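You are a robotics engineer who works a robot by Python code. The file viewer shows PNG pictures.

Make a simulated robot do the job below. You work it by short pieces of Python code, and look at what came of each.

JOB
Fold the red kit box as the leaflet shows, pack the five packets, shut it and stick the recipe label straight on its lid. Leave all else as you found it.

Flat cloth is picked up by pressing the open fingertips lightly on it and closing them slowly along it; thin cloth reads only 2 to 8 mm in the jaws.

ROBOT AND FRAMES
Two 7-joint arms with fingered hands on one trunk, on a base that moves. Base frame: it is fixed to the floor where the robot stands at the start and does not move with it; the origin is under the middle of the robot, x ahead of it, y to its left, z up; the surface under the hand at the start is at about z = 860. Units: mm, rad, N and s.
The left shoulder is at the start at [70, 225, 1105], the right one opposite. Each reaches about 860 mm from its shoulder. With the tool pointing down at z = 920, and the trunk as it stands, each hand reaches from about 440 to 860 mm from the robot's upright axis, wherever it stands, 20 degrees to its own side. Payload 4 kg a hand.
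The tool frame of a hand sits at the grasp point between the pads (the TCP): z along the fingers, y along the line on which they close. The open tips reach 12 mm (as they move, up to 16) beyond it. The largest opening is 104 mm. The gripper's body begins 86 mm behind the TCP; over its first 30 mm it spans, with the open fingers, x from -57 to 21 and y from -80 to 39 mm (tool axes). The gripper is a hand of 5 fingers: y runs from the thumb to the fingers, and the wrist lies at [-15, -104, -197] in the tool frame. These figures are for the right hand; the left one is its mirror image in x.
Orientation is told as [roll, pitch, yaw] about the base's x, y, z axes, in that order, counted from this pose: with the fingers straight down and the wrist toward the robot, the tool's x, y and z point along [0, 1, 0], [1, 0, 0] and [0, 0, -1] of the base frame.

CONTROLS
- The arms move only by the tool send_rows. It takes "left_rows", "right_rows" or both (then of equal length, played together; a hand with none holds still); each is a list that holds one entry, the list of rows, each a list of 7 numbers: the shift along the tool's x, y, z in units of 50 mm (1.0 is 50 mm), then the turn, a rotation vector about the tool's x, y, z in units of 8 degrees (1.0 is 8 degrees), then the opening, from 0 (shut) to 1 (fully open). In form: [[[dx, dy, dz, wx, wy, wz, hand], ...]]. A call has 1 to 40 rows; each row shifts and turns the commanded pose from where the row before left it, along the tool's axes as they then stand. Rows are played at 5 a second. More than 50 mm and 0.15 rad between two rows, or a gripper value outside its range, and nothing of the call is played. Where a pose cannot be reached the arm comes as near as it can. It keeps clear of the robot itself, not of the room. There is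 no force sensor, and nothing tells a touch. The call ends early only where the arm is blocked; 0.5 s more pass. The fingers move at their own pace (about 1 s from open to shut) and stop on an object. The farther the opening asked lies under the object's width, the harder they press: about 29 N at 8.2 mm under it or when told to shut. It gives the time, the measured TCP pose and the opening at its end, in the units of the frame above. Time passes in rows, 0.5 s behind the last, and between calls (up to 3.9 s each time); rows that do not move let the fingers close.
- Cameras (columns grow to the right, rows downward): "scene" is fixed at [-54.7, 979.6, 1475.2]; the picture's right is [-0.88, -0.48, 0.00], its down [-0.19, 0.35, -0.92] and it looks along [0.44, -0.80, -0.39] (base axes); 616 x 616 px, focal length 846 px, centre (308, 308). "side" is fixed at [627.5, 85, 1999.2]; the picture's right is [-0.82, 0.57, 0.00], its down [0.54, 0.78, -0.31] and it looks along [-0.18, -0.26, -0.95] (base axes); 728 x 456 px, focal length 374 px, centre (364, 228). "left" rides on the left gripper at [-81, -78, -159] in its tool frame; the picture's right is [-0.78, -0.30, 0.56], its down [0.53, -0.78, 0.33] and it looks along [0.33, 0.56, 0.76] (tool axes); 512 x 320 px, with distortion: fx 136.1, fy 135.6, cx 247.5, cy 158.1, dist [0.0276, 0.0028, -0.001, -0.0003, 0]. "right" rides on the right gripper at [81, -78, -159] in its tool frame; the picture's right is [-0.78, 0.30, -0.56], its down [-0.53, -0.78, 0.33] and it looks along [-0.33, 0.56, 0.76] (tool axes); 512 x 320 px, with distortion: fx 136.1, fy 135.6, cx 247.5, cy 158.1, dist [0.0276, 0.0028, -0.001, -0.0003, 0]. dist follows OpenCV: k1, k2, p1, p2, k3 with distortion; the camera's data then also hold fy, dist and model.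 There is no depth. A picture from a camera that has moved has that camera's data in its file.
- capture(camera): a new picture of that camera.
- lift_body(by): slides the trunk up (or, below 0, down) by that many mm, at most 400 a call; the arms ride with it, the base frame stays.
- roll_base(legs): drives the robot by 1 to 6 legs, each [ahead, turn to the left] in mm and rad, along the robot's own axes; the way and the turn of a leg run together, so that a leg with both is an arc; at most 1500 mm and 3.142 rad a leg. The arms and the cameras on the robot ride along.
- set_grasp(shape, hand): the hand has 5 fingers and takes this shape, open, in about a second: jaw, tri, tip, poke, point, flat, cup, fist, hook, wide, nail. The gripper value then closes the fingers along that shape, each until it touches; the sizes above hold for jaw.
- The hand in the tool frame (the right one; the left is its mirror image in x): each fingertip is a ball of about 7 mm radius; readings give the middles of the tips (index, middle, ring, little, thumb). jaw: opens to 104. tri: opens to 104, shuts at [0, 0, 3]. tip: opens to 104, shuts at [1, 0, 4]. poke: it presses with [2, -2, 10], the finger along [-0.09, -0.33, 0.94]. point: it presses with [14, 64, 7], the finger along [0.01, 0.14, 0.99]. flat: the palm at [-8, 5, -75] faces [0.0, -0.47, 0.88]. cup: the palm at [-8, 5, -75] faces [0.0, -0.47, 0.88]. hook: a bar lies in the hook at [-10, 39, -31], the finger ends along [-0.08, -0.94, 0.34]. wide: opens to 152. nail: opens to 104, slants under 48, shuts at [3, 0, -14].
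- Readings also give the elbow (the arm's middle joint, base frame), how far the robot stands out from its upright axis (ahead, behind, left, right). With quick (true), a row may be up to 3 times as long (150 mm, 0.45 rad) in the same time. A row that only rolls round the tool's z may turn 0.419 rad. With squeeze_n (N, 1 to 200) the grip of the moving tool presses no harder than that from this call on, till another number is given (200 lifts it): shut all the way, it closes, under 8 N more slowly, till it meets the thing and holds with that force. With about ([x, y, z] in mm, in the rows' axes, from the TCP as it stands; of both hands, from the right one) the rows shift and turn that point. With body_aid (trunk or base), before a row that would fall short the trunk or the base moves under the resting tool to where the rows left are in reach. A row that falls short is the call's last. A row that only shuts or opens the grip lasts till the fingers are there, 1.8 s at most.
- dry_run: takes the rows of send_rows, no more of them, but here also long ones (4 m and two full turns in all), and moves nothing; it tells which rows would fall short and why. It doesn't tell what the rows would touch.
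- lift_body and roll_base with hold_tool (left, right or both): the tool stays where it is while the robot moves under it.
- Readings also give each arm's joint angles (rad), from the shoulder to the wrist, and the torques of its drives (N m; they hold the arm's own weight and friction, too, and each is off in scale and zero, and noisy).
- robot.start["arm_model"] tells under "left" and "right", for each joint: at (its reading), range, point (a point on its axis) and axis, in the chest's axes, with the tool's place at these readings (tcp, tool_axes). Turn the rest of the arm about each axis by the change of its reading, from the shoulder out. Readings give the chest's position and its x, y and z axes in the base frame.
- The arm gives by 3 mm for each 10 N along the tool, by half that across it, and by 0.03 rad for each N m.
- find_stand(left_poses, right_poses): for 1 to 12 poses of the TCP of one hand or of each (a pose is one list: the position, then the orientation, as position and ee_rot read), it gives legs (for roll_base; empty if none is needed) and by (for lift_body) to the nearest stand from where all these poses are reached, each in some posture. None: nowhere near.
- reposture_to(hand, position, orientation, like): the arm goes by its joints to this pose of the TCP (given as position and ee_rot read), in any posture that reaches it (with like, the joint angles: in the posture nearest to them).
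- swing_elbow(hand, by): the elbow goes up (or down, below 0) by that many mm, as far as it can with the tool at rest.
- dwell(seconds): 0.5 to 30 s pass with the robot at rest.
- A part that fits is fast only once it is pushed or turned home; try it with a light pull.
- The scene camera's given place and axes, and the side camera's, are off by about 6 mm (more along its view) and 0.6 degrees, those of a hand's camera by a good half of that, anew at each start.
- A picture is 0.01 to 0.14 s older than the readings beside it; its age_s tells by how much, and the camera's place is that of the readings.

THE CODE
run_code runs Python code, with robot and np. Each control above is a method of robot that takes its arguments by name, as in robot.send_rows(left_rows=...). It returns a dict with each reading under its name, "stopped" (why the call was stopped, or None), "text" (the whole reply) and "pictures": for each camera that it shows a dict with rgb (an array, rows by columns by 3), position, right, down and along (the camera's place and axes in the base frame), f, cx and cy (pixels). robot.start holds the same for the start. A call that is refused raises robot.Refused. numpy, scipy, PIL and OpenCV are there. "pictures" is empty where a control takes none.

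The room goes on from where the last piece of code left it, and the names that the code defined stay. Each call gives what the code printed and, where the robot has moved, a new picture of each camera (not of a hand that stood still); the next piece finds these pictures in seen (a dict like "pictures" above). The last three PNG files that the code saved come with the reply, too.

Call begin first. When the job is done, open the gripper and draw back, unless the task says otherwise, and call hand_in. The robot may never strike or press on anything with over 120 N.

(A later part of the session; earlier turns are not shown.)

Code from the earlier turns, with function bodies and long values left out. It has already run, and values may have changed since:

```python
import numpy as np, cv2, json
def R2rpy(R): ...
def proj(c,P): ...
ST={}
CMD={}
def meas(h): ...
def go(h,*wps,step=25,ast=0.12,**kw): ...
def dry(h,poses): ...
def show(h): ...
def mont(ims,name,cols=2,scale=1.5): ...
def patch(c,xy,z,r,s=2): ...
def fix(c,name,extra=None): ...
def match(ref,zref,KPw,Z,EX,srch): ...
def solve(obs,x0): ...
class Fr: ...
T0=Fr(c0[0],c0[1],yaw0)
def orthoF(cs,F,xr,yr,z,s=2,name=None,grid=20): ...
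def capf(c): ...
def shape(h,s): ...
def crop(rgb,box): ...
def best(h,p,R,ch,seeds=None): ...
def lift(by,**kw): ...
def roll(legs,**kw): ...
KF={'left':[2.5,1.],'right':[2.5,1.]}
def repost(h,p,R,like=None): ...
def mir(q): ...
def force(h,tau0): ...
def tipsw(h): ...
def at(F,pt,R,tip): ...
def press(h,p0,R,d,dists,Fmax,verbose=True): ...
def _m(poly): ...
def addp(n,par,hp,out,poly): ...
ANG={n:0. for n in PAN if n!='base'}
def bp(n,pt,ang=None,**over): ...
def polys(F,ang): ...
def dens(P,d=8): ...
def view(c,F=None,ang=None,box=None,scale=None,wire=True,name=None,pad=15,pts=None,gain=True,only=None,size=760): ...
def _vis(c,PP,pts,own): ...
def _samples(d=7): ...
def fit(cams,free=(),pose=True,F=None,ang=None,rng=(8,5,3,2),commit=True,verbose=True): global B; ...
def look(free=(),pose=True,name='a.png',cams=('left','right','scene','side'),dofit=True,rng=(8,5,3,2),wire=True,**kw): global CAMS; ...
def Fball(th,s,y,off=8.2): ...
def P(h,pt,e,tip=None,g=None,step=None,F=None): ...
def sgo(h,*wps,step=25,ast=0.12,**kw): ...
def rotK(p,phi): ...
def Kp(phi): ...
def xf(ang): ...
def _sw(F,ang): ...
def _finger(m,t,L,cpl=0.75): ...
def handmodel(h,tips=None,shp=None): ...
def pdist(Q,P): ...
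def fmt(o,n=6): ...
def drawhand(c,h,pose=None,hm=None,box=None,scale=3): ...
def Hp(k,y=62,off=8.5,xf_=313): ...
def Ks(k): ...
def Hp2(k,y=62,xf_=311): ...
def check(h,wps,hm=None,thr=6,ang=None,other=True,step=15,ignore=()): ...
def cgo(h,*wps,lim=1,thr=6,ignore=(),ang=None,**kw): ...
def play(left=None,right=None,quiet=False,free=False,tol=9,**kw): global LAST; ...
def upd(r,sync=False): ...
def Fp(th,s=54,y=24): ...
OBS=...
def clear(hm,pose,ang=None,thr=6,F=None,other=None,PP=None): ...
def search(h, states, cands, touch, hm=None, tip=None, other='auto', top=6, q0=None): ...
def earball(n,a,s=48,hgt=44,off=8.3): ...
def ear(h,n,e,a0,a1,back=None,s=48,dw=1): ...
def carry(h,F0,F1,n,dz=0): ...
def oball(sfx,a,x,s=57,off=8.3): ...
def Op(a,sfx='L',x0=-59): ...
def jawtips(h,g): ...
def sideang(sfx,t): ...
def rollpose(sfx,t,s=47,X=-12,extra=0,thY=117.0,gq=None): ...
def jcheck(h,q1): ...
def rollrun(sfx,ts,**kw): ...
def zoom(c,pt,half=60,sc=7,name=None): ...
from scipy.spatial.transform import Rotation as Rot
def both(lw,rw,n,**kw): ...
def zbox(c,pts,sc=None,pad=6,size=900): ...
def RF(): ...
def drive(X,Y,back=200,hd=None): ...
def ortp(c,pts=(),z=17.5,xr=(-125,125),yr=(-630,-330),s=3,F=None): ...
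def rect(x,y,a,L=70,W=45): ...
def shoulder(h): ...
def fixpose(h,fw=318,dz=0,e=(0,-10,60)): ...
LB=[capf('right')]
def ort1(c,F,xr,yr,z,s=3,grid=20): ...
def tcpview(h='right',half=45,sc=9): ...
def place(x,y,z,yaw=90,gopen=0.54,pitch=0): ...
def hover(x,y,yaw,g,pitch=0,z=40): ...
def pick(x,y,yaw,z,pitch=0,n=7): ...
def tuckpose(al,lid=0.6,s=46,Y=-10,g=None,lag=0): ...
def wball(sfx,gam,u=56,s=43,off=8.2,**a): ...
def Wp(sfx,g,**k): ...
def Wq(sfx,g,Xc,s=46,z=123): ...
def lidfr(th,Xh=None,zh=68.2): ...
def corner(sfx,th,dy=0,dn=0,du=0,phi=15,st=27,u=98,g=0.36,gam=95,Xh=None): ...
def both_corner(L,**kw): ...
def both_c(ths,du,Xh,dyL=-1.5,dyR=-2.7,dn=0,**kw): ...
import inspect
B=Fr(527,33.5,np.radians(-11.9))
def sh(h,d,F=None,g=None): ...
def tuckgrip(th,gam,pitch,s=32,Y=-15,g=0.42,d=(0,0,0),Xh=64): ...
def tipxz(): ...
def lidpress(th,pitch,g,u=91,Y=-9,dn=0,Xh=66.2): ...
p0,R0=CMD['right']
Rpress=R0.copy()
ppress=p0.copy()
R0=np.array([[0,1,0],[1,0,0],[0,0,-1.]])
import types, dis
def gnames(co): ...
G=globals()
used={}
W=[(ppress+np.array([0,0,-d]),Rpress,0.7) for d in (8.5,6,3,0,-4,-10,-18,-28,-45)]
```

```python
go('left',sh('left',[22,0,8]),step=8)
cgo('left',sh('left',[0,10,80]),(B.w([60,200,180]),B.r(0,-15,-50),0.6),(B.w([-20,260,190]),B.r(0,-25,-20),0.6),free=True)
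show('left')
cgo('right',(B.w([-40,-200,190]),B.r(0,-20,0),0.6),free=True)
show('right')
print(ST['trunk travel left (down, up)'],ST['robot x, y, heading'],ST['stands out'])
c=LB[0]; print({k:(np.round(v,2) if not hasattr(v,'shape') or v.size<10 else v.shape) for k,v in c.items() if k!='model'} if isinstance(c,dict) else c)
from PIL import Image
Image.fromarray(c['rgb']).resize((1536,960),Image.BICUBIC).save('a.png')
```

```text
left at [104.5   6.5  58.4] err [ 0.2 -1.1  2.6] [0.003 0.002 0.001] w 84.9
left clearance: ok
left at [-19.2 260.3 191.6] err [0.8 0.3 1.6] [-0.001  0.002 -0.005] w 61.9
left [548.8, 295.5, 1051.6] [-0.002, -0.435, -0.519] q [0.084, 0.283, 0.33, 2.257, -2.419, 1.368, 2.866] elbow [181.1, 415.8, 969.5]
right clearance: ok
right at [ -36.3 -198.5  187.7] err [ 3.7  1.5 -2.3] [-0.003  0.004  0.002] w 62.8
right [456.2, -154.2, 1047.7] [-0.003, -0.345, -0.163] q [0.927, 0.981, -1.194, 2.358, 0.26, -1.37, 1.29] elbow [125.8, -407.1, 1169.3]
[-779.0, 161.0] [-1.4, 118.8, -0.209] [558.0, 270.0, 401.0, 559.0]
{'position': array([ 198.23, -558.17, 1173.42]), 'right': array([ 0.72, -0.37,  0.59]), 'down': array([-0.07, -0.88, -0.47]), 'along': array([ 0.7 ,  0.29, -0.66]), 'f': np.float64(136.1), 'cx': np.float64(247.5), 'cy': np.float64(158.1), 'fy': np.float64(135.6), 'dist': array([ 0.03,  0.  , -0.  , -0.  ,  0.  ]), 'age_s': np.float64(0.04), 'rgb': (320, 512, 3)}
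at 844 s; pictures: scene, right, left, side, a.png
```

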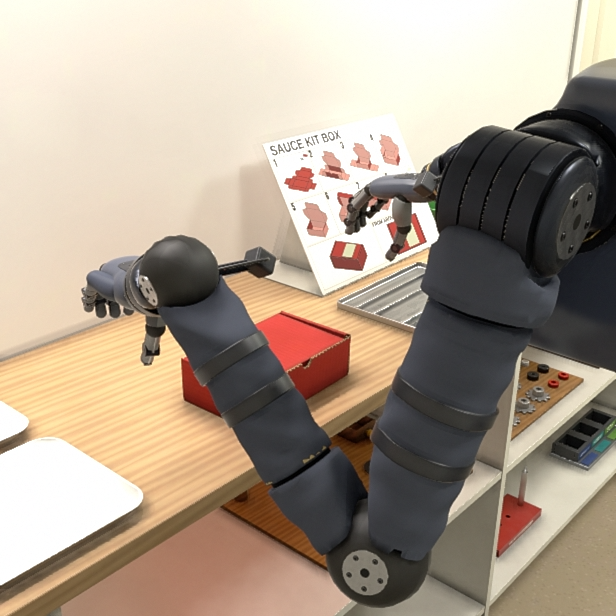

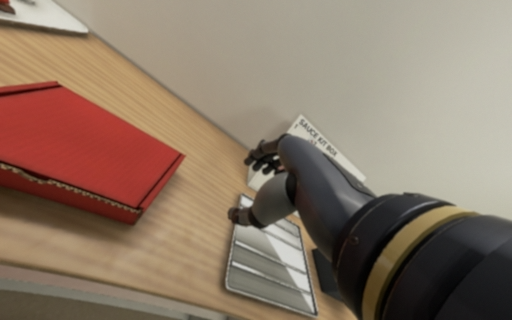

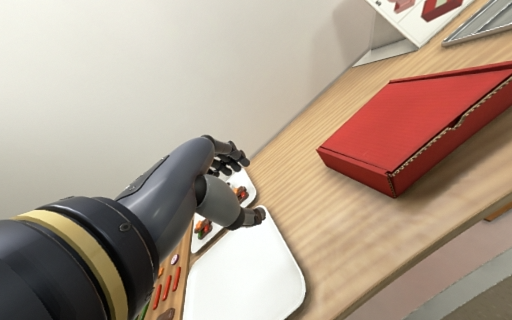

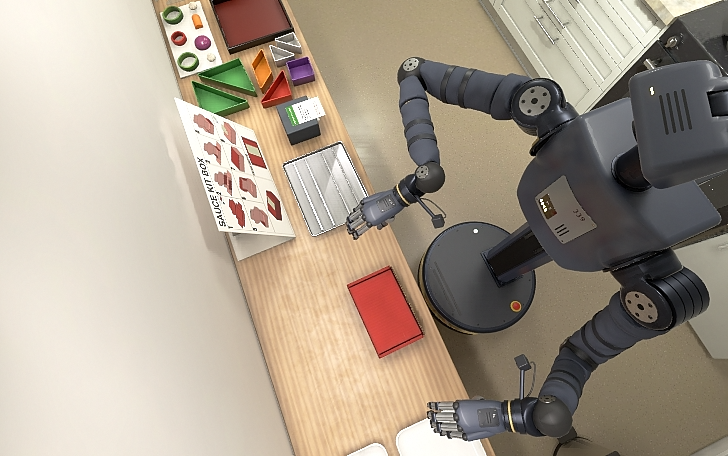

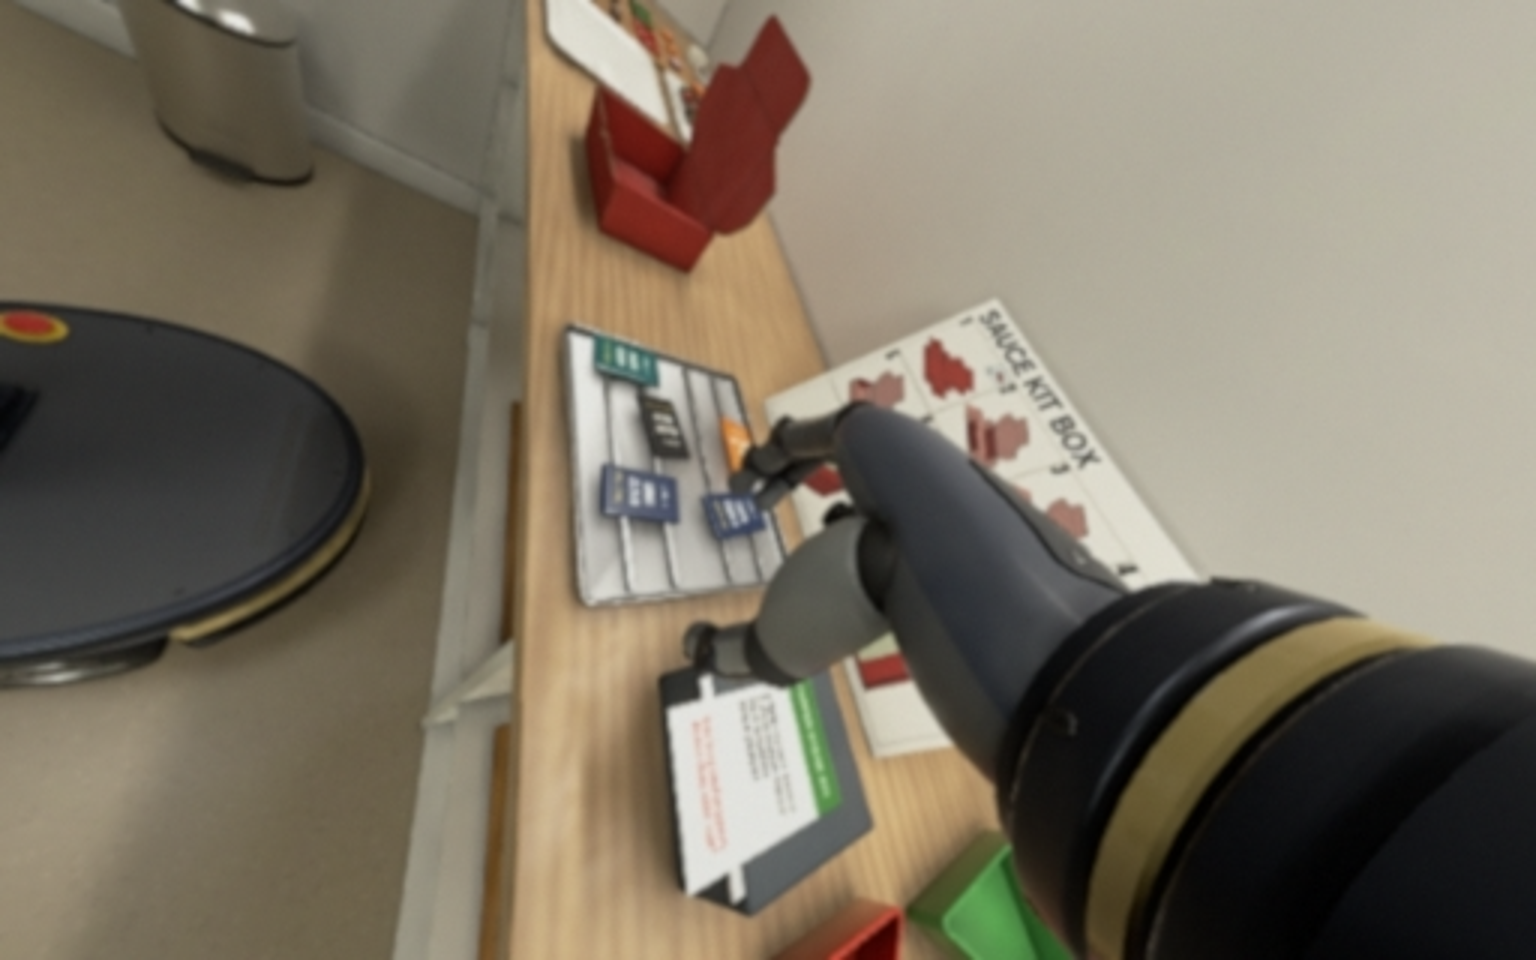

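```python
lift(100)
for h in ('left','right'): KF[h][0]=3
drive(-545,-330,back=220)
show('left');show('right'); print(T0.b(shoulder('right')),T0.b(meas('right')[0]),T0.b(meas('left')[0]))
```

```text
[[-220.      0.  ]
 [   0.     -0.91]
 [ 348.89    0.  ]
 [   0.      0.91]]
base [-76.8, -146.1, -0.219] in T0 [-557. -328.] -2.5749445386279164
base [-557. -328.    0.] -0.219 None
left [477.6, 21.7, 1154.0] [0.0, -0.437, -0.527] q [0.082, 0.274, 0.328, 2.262, -2.433, 1.368, 2.868] elbow [111.5, 144.3, 1071.7]
right [379.1, -426.5, 1147.8] [-0.001, -0.347, -0.18] q [0.925, 0.981, -1.199, 2.356, 0.251, -1.365, 1.297] elbow [46.5, -671.0, 1267.7]
[-495.56956123 -554.0994443   524.5       ] [ -59.79616157 -525.70769706  287.8       ] [-40.40430155 -67.22166045 294.        ]
at 854 s; pictures: scene, right, left, side
```

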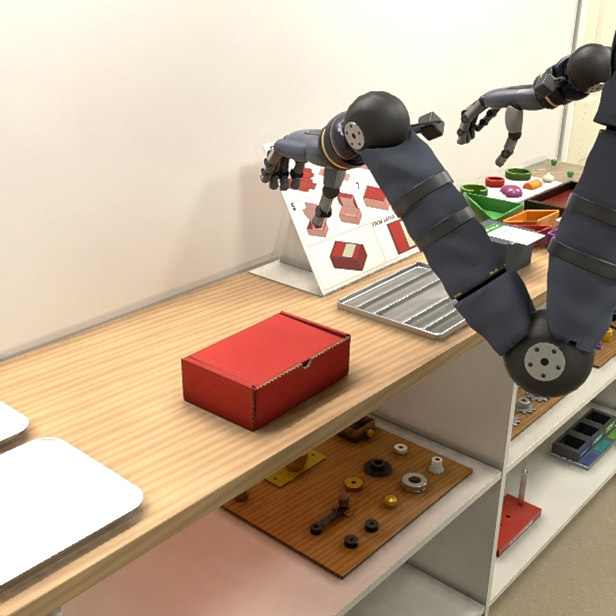

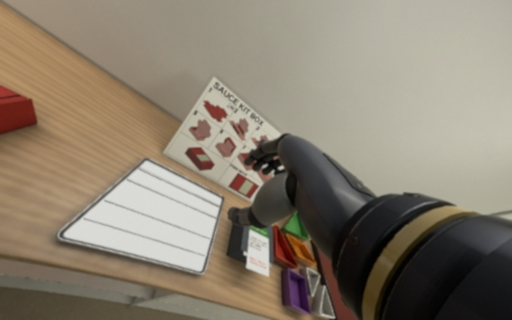

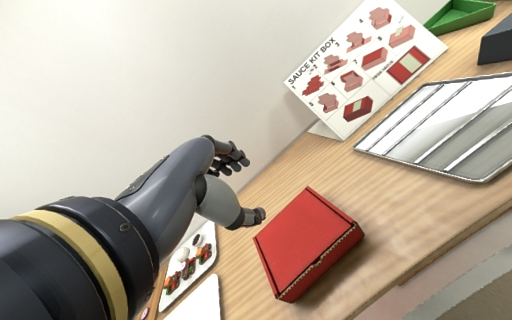

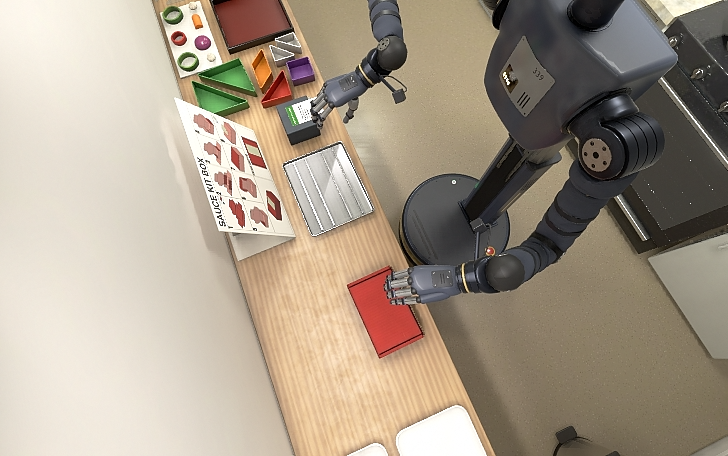

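```python
print(OBS)
LV=[]
go('right',(T0.w([-40,-700,260]),T0.r(0,-25,0),0.0),(T0.w([-10,-860,190]),T0.r(0,-30,0),0.0),free=True)
show('right')
LV.append(capf('right')); cs=capf('side'); csc=capf('scene')
mont([zoom(LV[0],T0.w([-30,-750,70]),70,5),zoom(cs,T0.w([-30,-750,70]),35,10),zoom(csc,T0.w([-30,-750,70]),50,7)],'a.png',3,1)
```

```text
{'leaf': array([[ 620.50586476, -312.47632422,  859.95244094],
       [ 542.64049923, -720.90909069,  862.9895099 ],
       [ 689.69674849, -755.42926315, 1129.89203607],
       [ 767.56211402, -346.99649668, 1126.85496711]]), 'wtray': array([[480.84423797, 355.4020631 , 882.        ],
       [721.44955928, 309.03311489, 882.        ],
       [780.6775217 , 645.86548932, 882.        ],
       [539.37947568, 688.2948776 , 882.        ]]), 'food': array([[ 725.85446567,  305.21253905,  910.        ],
       [ 941.66435621,  262.18823027,  910.        ],
       [1002.27776804,  606.89972458,  910.        ],
       [ 785.60197161,  644.99958344,  910.        ]]), 'mtray': array([[ 565., -275.,  880.],
       [ 345., -240.,  880.],
       [ 300., -520.,  880.],
       [ 520., -560.,  880.]])}
right at [ -21.6 -812.4  189.1] err [-1.3  2.1 -0.9] [ 0.004 -0.002  0.004] w 0.0
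right [369.4, -762.1, 1049.1] [0.005, -0.526, -0.173] q [0.248, 1.375, -0.724, 1.552, -1.007, -0.093, 2.409] elbow [-92.3, -699.7, 1311.2]
at 858 s; pictures: scene, right, side
```

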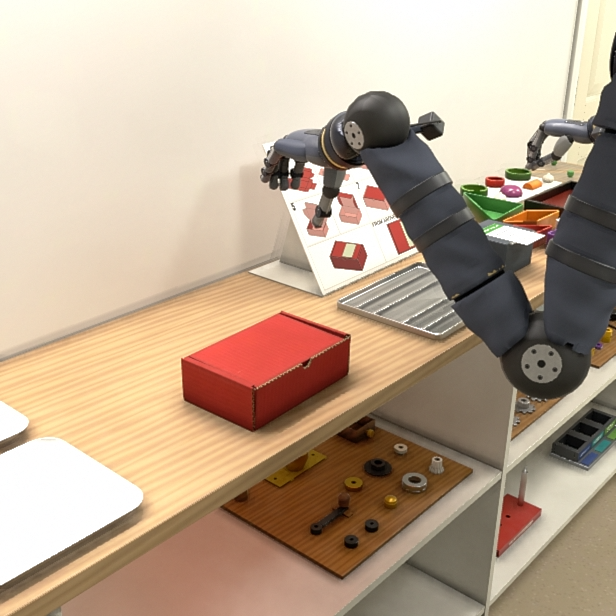

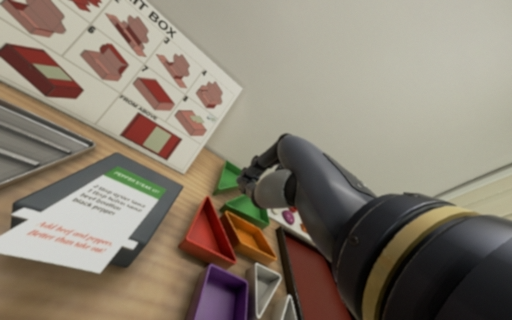

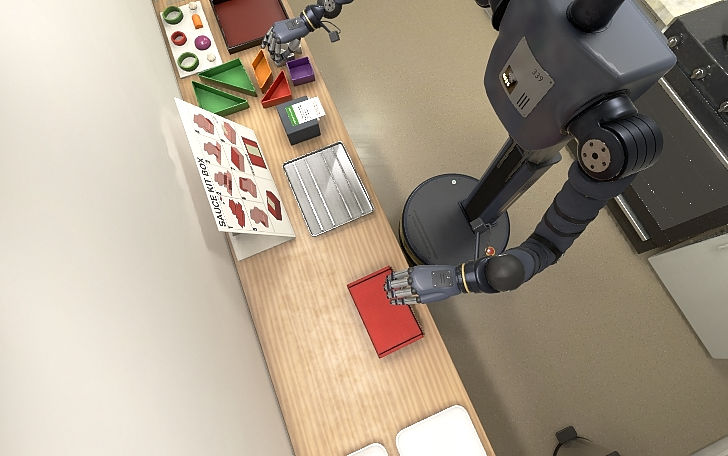

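```python
im=Image.fromarray(LV[0]['rgb']).crop((0,80,256,320)).resize((1280,1200),Image.BICUBIC); im.save('c.png')
mont([zoom(cs,T0.w([-30,-750,70]),35,10),zoom(csc,T0.w([-30,-750,70]),50,7)],'d.png',2,1)
import os; print(os.getcwd(),[(f,os.path.getmtime(f)) for f in os.listdir('.') if f.endswith('png')][:10])
print(np.round(proj(cs,T0.w([-30,-750,70]))),np.round(proj(csc,T0.w([-30,-750,70]))))
```

```text
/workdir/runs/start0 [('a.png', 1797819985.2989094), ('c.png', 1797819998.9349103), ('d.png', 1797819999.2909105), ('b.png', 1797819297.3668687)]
[303. 110.] [511. 233.]
at 858 s; pictures: c.png, d.png
```

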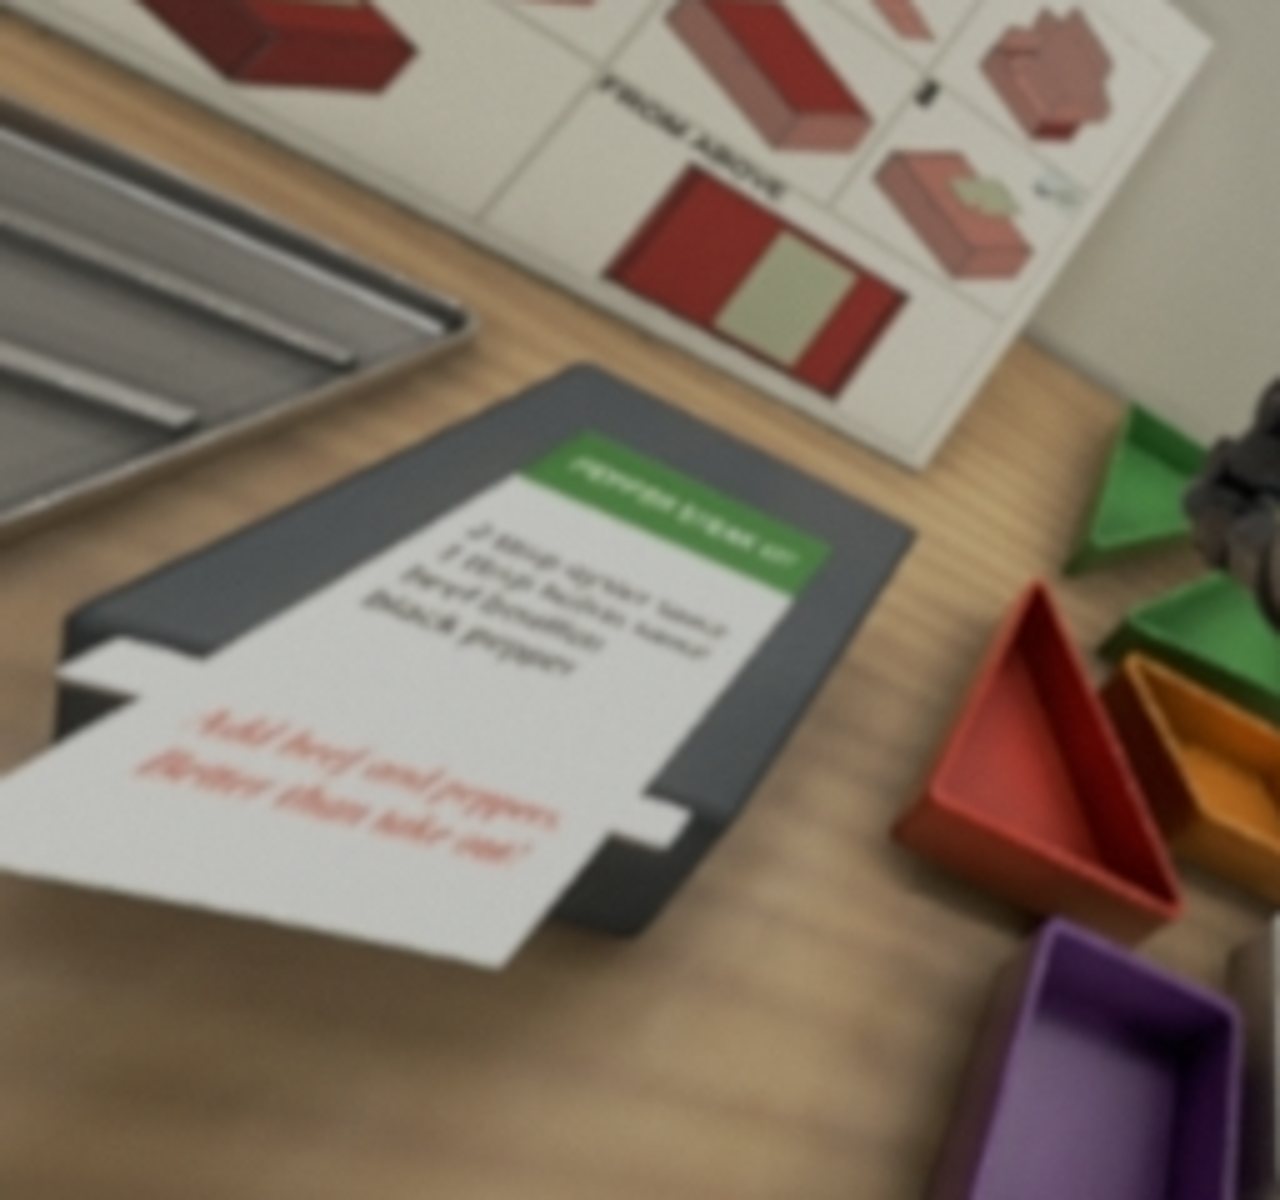

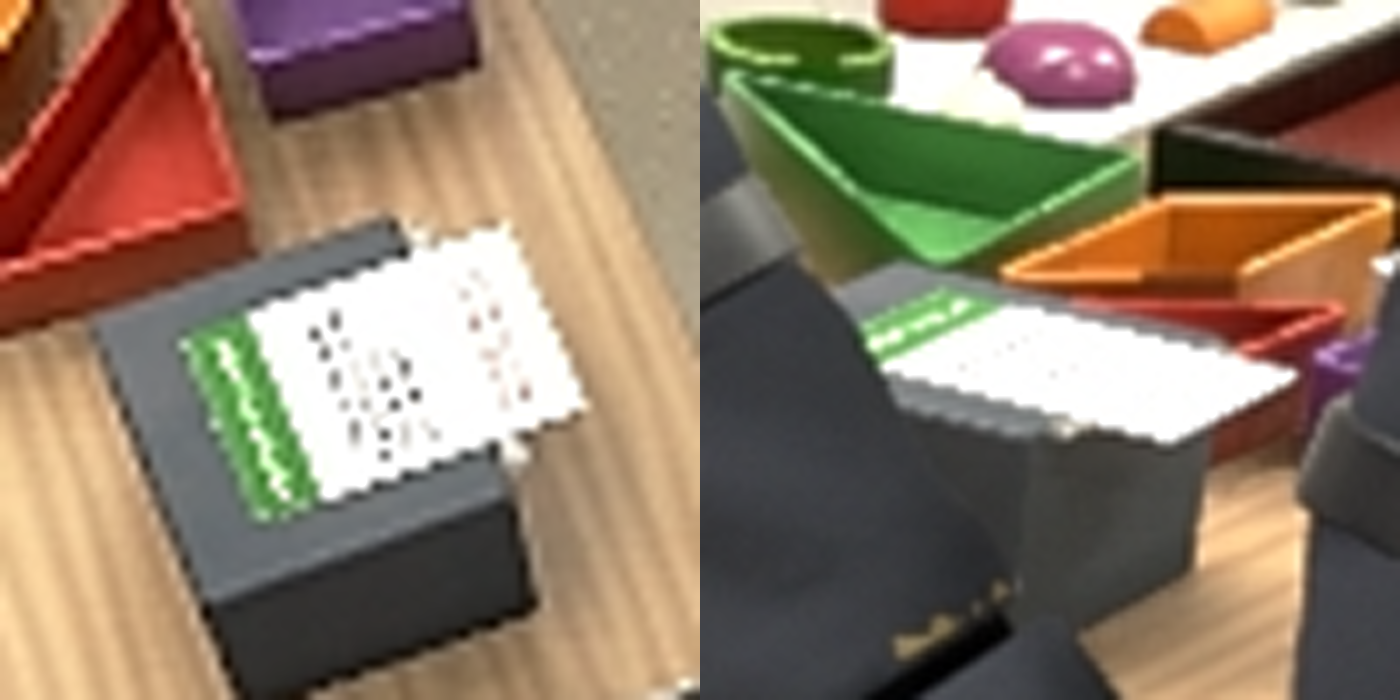

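```python
wl=[(T0.w([-20,-250,260]),T0.r(0,-25,-45),0.0),(T0.w([0,-520,170]),T0.r(0,-25,-45),0.0)]
print(dry('left',wl))
wr=[(T0.w([-70,-850,200]),T0.r(0,-25,0),0.0)]
go('right',*wr,free=True)
LV.append(capf('right'))
cgo('left',*wl,free=True); show('left'); show('right')
LV.append(capf('left'))
Image.fromarray(LV[1]['rgb']).resize((1536,960),Image.BICUBIC).save('c.png')
Image.fromarray(LV[2]['rgb']).resize((1536,960),Image.BICUBIC).save('d.png')
```

```text
left hand would fall short: row 2 (row 2: joint 5, 7 at its end (1 is at the shoulder); short by 50.0 mm and 0.017 rad; another posture of the arm reaches the last pose; with body_aid the robot looks for a place from which the rows are in reach)
left fingertips at the last pose, as now bent (base frame): [[455.0, -463.0, 1041.0], [469.0, -454.0, 1041.0], [482.0, -443.0, 1045.0], [492.0, -431.0, 1056.0], [419.0, -403.0, 1009.0]]
right at [ -80.4 -803.8  199.3] err [-0.1  0.2 -0.7] [-0.001  0.005 -0.006] w 0.0
left clearance: ok
left hand would fall short: row 19 (row 19: joint 5, 7 at its end (1 is at the shoulder); short by 26.0 mm and 0.017 rad; another posture of the arm reaches the last pose; with body_aid the robot looks for a place from which the rows are in reach)
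left fingertips at the last pose, as now bent (base frame): [[455.0, -463.0, 1041.0], [469.0, -453.0, 1041.0], [482.0, -443.0, 1045.0], [492.0, -431.0, 1056.0], [419.0, -402.0, 1009.0]]
Traceback (most recent call last):
  File "code168", line 6, in <module>
    cgo('left',*wl,free=True); show('left'); show('right')
    ~~~^^^^^^^^^^^^^^^^^^^^^^
  File "code39", line 11, in cgo
    return sgo(h,*wps,**kw)
  File "code23", line 9, in sgo
    if not t.startswith('every'): print(t); raise RuntimeError('not in reach')
                                            ^^^^^^^^^^^^^^^^^^^^^^^^^^^^^^^^^^
RuntimeError: not in reach
at 860 s; pictures: scene, right, side
```

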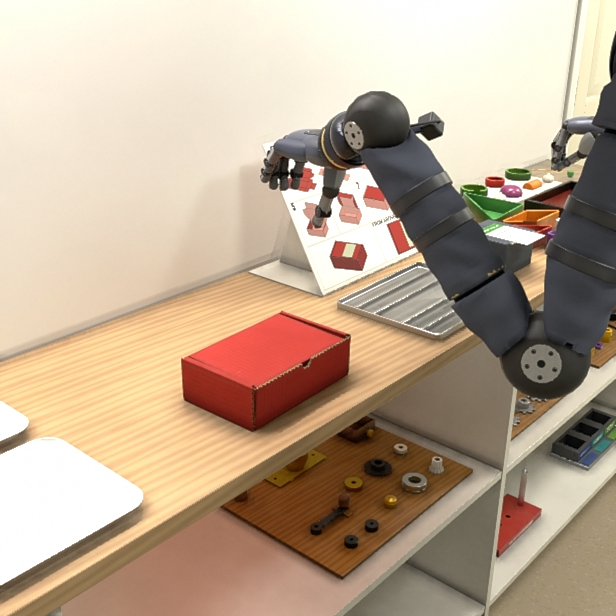

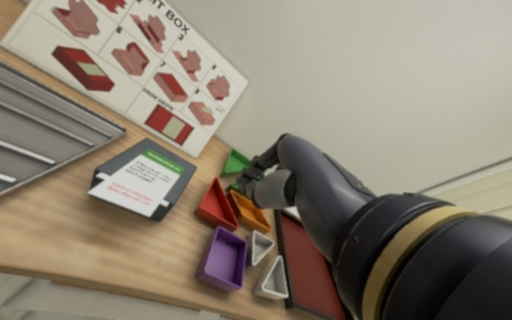

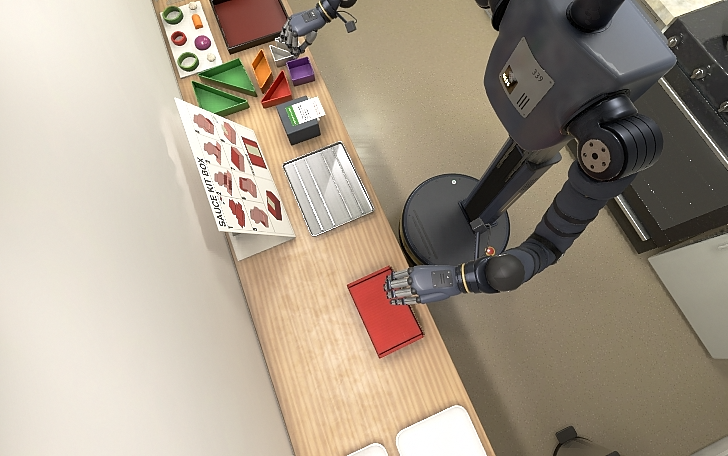

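```python
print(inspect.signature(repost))
pL=T0.w([-60,-100,300]); RL=T0.r(0,-20,-10)
r=robot.reposture_to(hand='left',position=[float(v) for v in pL],orientation=[float(v) for v in R2rpy(RL)],like=[0.925,0.981,-1.199,2.356,0.251,-1.365,1.297]); upd(r)
print(r['stopped']); show('left')
CMD['left']=(pL,RL); KF['left'][0]=3
print(meas('left')[0]-pL)
print(dry('left',wl))
```

```text
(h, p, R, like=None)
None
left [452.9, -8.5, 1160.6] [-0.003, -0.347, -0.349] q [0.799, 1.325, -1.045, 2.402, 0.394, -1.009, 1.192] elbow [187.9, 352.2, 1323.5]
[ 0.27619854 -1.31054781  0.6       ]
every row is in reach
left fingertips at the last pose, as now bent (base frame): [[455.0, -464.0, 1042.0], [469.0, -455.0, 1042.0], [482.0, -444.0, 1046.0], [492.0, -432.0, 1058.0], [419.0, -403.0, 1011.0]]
at 865 s; pictures: scene, left, side
```

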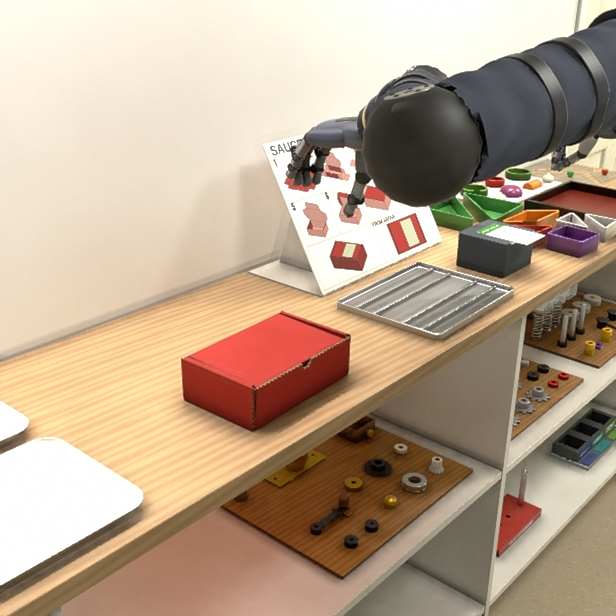

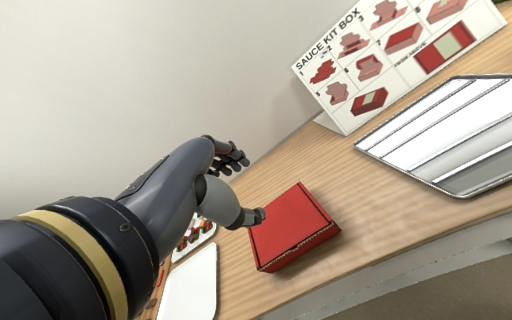

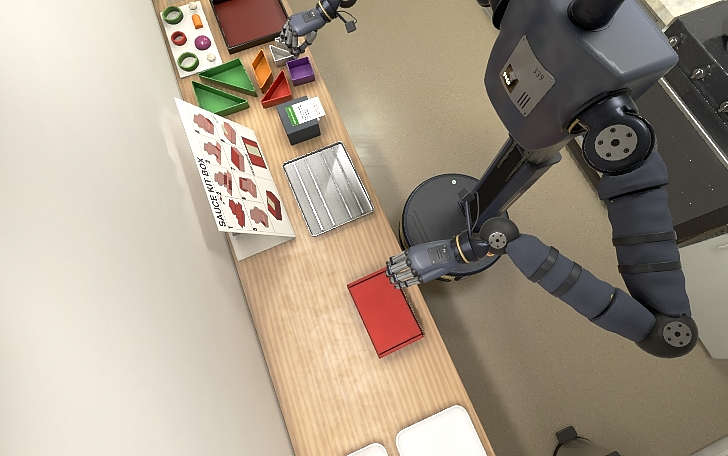

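```python
csc=capf('scene'); cs=capf('side')
cgo('left',(T0.w([-20,-250,260]),T0.r(0,-25,-25),0.0),(T0.w([60,-520,130]),T0.r(0,-35,-15),0.0),free=True); show('left')
LV.append(capf('left'))
Image.fromarray(LV[1]['rgb']).resize((1536,960),Image.BICUBIC).save('c.png')
Image.fromarray(LV[2]['rgb']).resize((1536,960),Image.BICUBIC).save('d.png')
```

```text
left clearance: ok
left at [  49.2 -477.7  134.2] err [-3.3 -2.7  4.2] [-0.001 -0.    -0.004] w 0.0
left [494.4, -443.7, 994.2] [-0.001, -0.611, -0.439] q [0.799, -0.117, -1.414, 1.07, -0.52, -0.955, 1.552] elbow [261.6, -46.4, 1160.7]
at 869 s; pictures: scene, left, side, c.png, d.png
```

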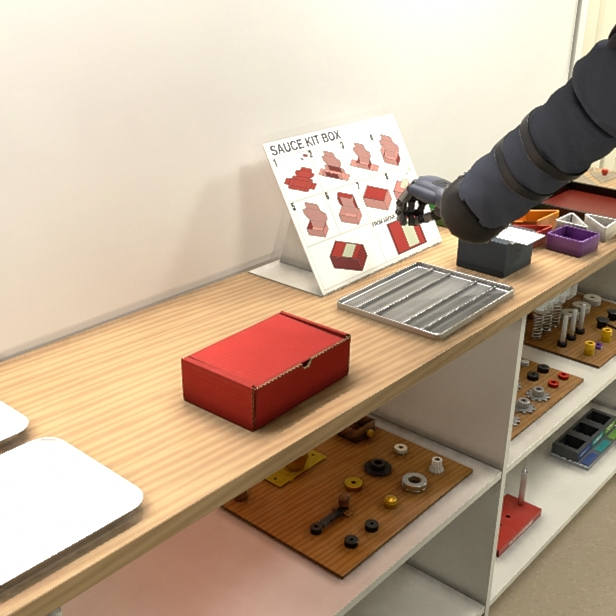

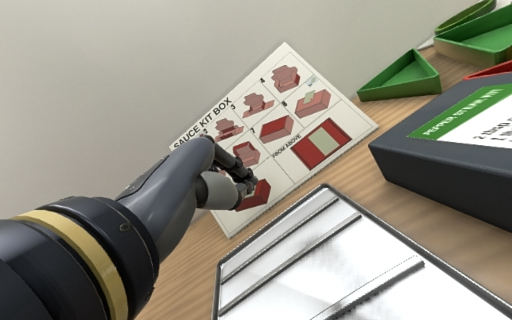

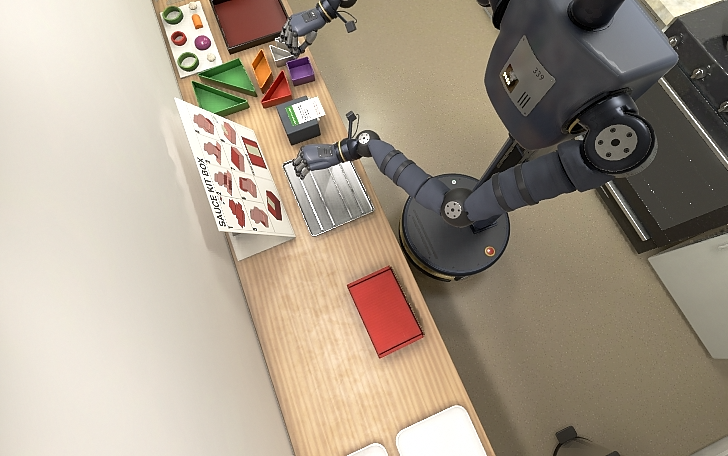

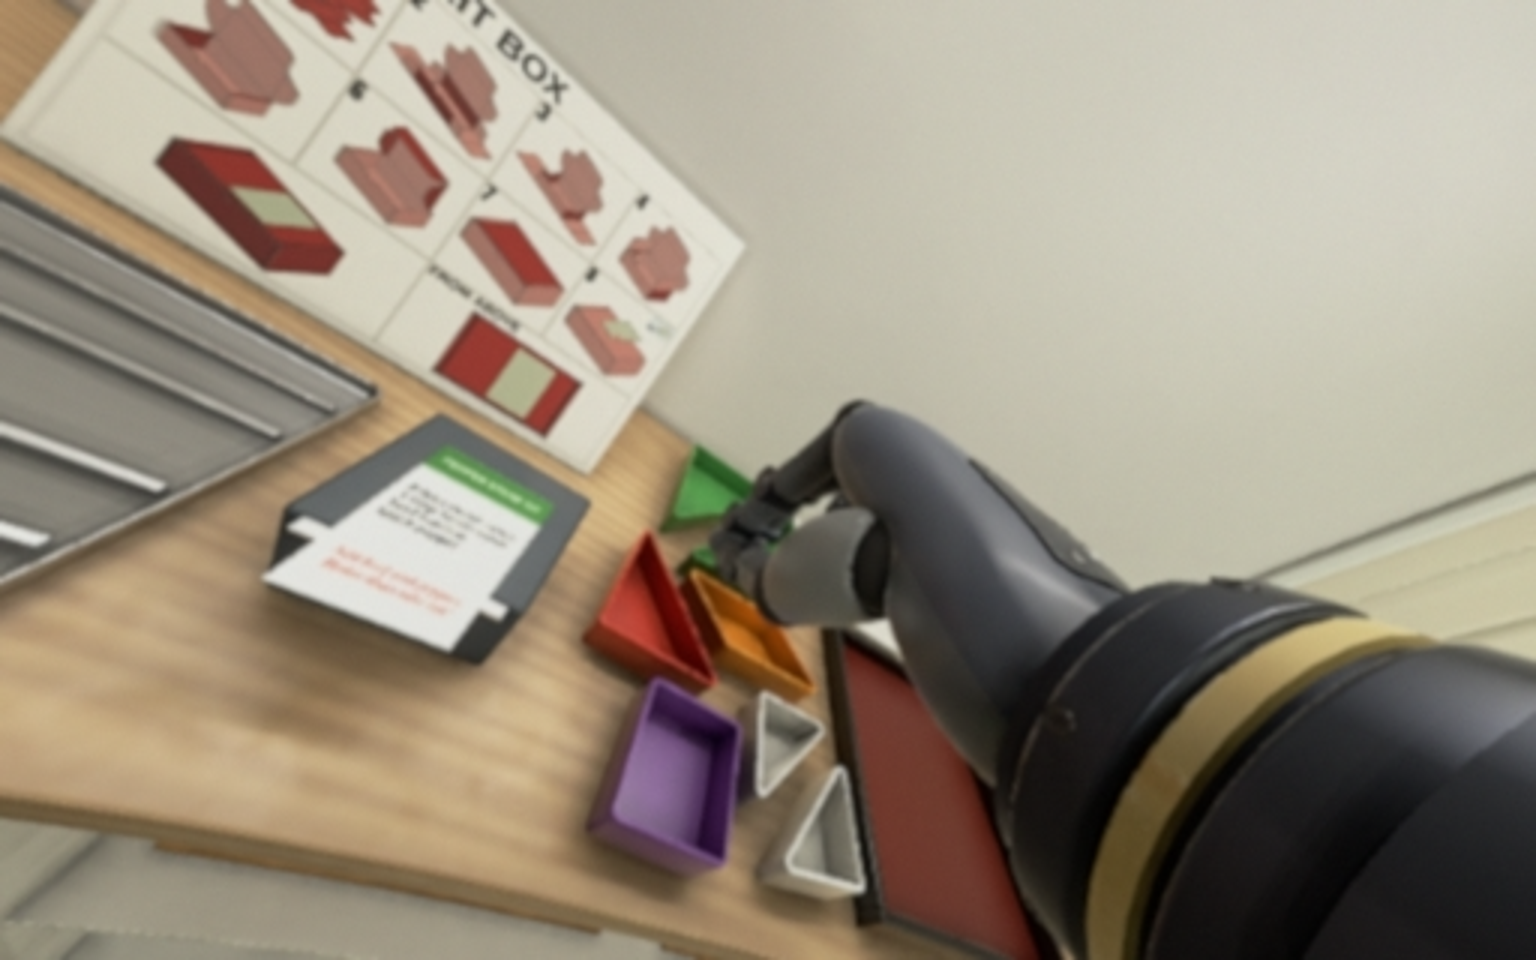

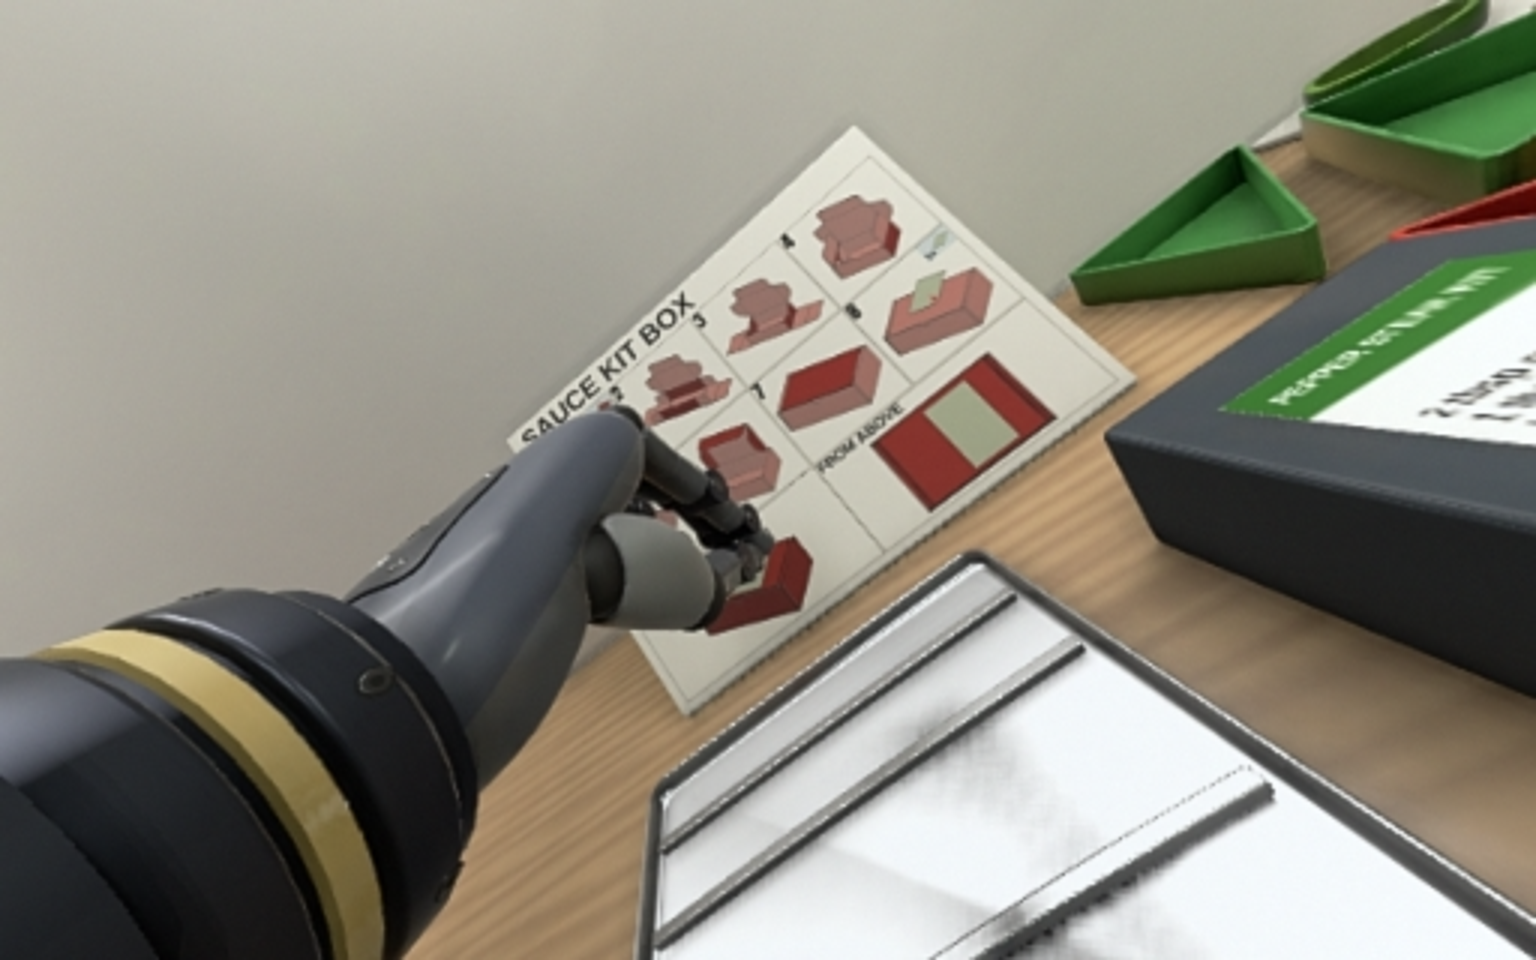

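```python
import cv2
def planeimg(c,O,ex,ey,xr,yr,s):
    xs=np.arange(xr[0],xr[1],1/s); ys=np.arange(yr[1],yr[0],-1/s)
    X,Y=np.meshgrid(xs,ys); Pw=O+X[...,None]*ex+Y[...,None]*ey
    uv=np.asarray(proj(c,Pw.reshape(-1,3))).reshape(X.shape+(2,)).astype(np.float32)
    return cv2.remap(np.ascontiguousarray(c['rgb']),uv[...,0],uv[...,1],cv2.INTER_CUBIC)
Lf=OBS['leaf']; ex=(Lf[1]-Lf[0])/np.linalg.norm(Lf[1]-Lf[0]); ey=Lf[3]-Lf[0]; ey-=ex*(ey@ex); ey/=np.linalg.norm(ey)
go('left',(T0.w([-20,-560,200]),T0.r(0,-25,-25),0.0),free=True)
LV.append(capf('left'))
ia=planeimg(LV[2],Lf[0],ex,ey,(200,430),(-10,200),3.3); ib=planeimg(LV[3],Lf[0],ex,ey,(200,430),(-10,200),3.3)
Image.fromarray(np.hstack([ia,ib])).save('c.png')
Image.fromarray(LV[3]['rgb']).resize((1536,960),Image.BICUBIC).save('d.png')
```

```text
left at [ -24.7 -515.9  198.6] err [ 3.1 -1.5 -1.4] [ 0.001 -0.002 -0.002] w 0.0
at 871 s; pictures: scene, left, side, c.png, d.png
```

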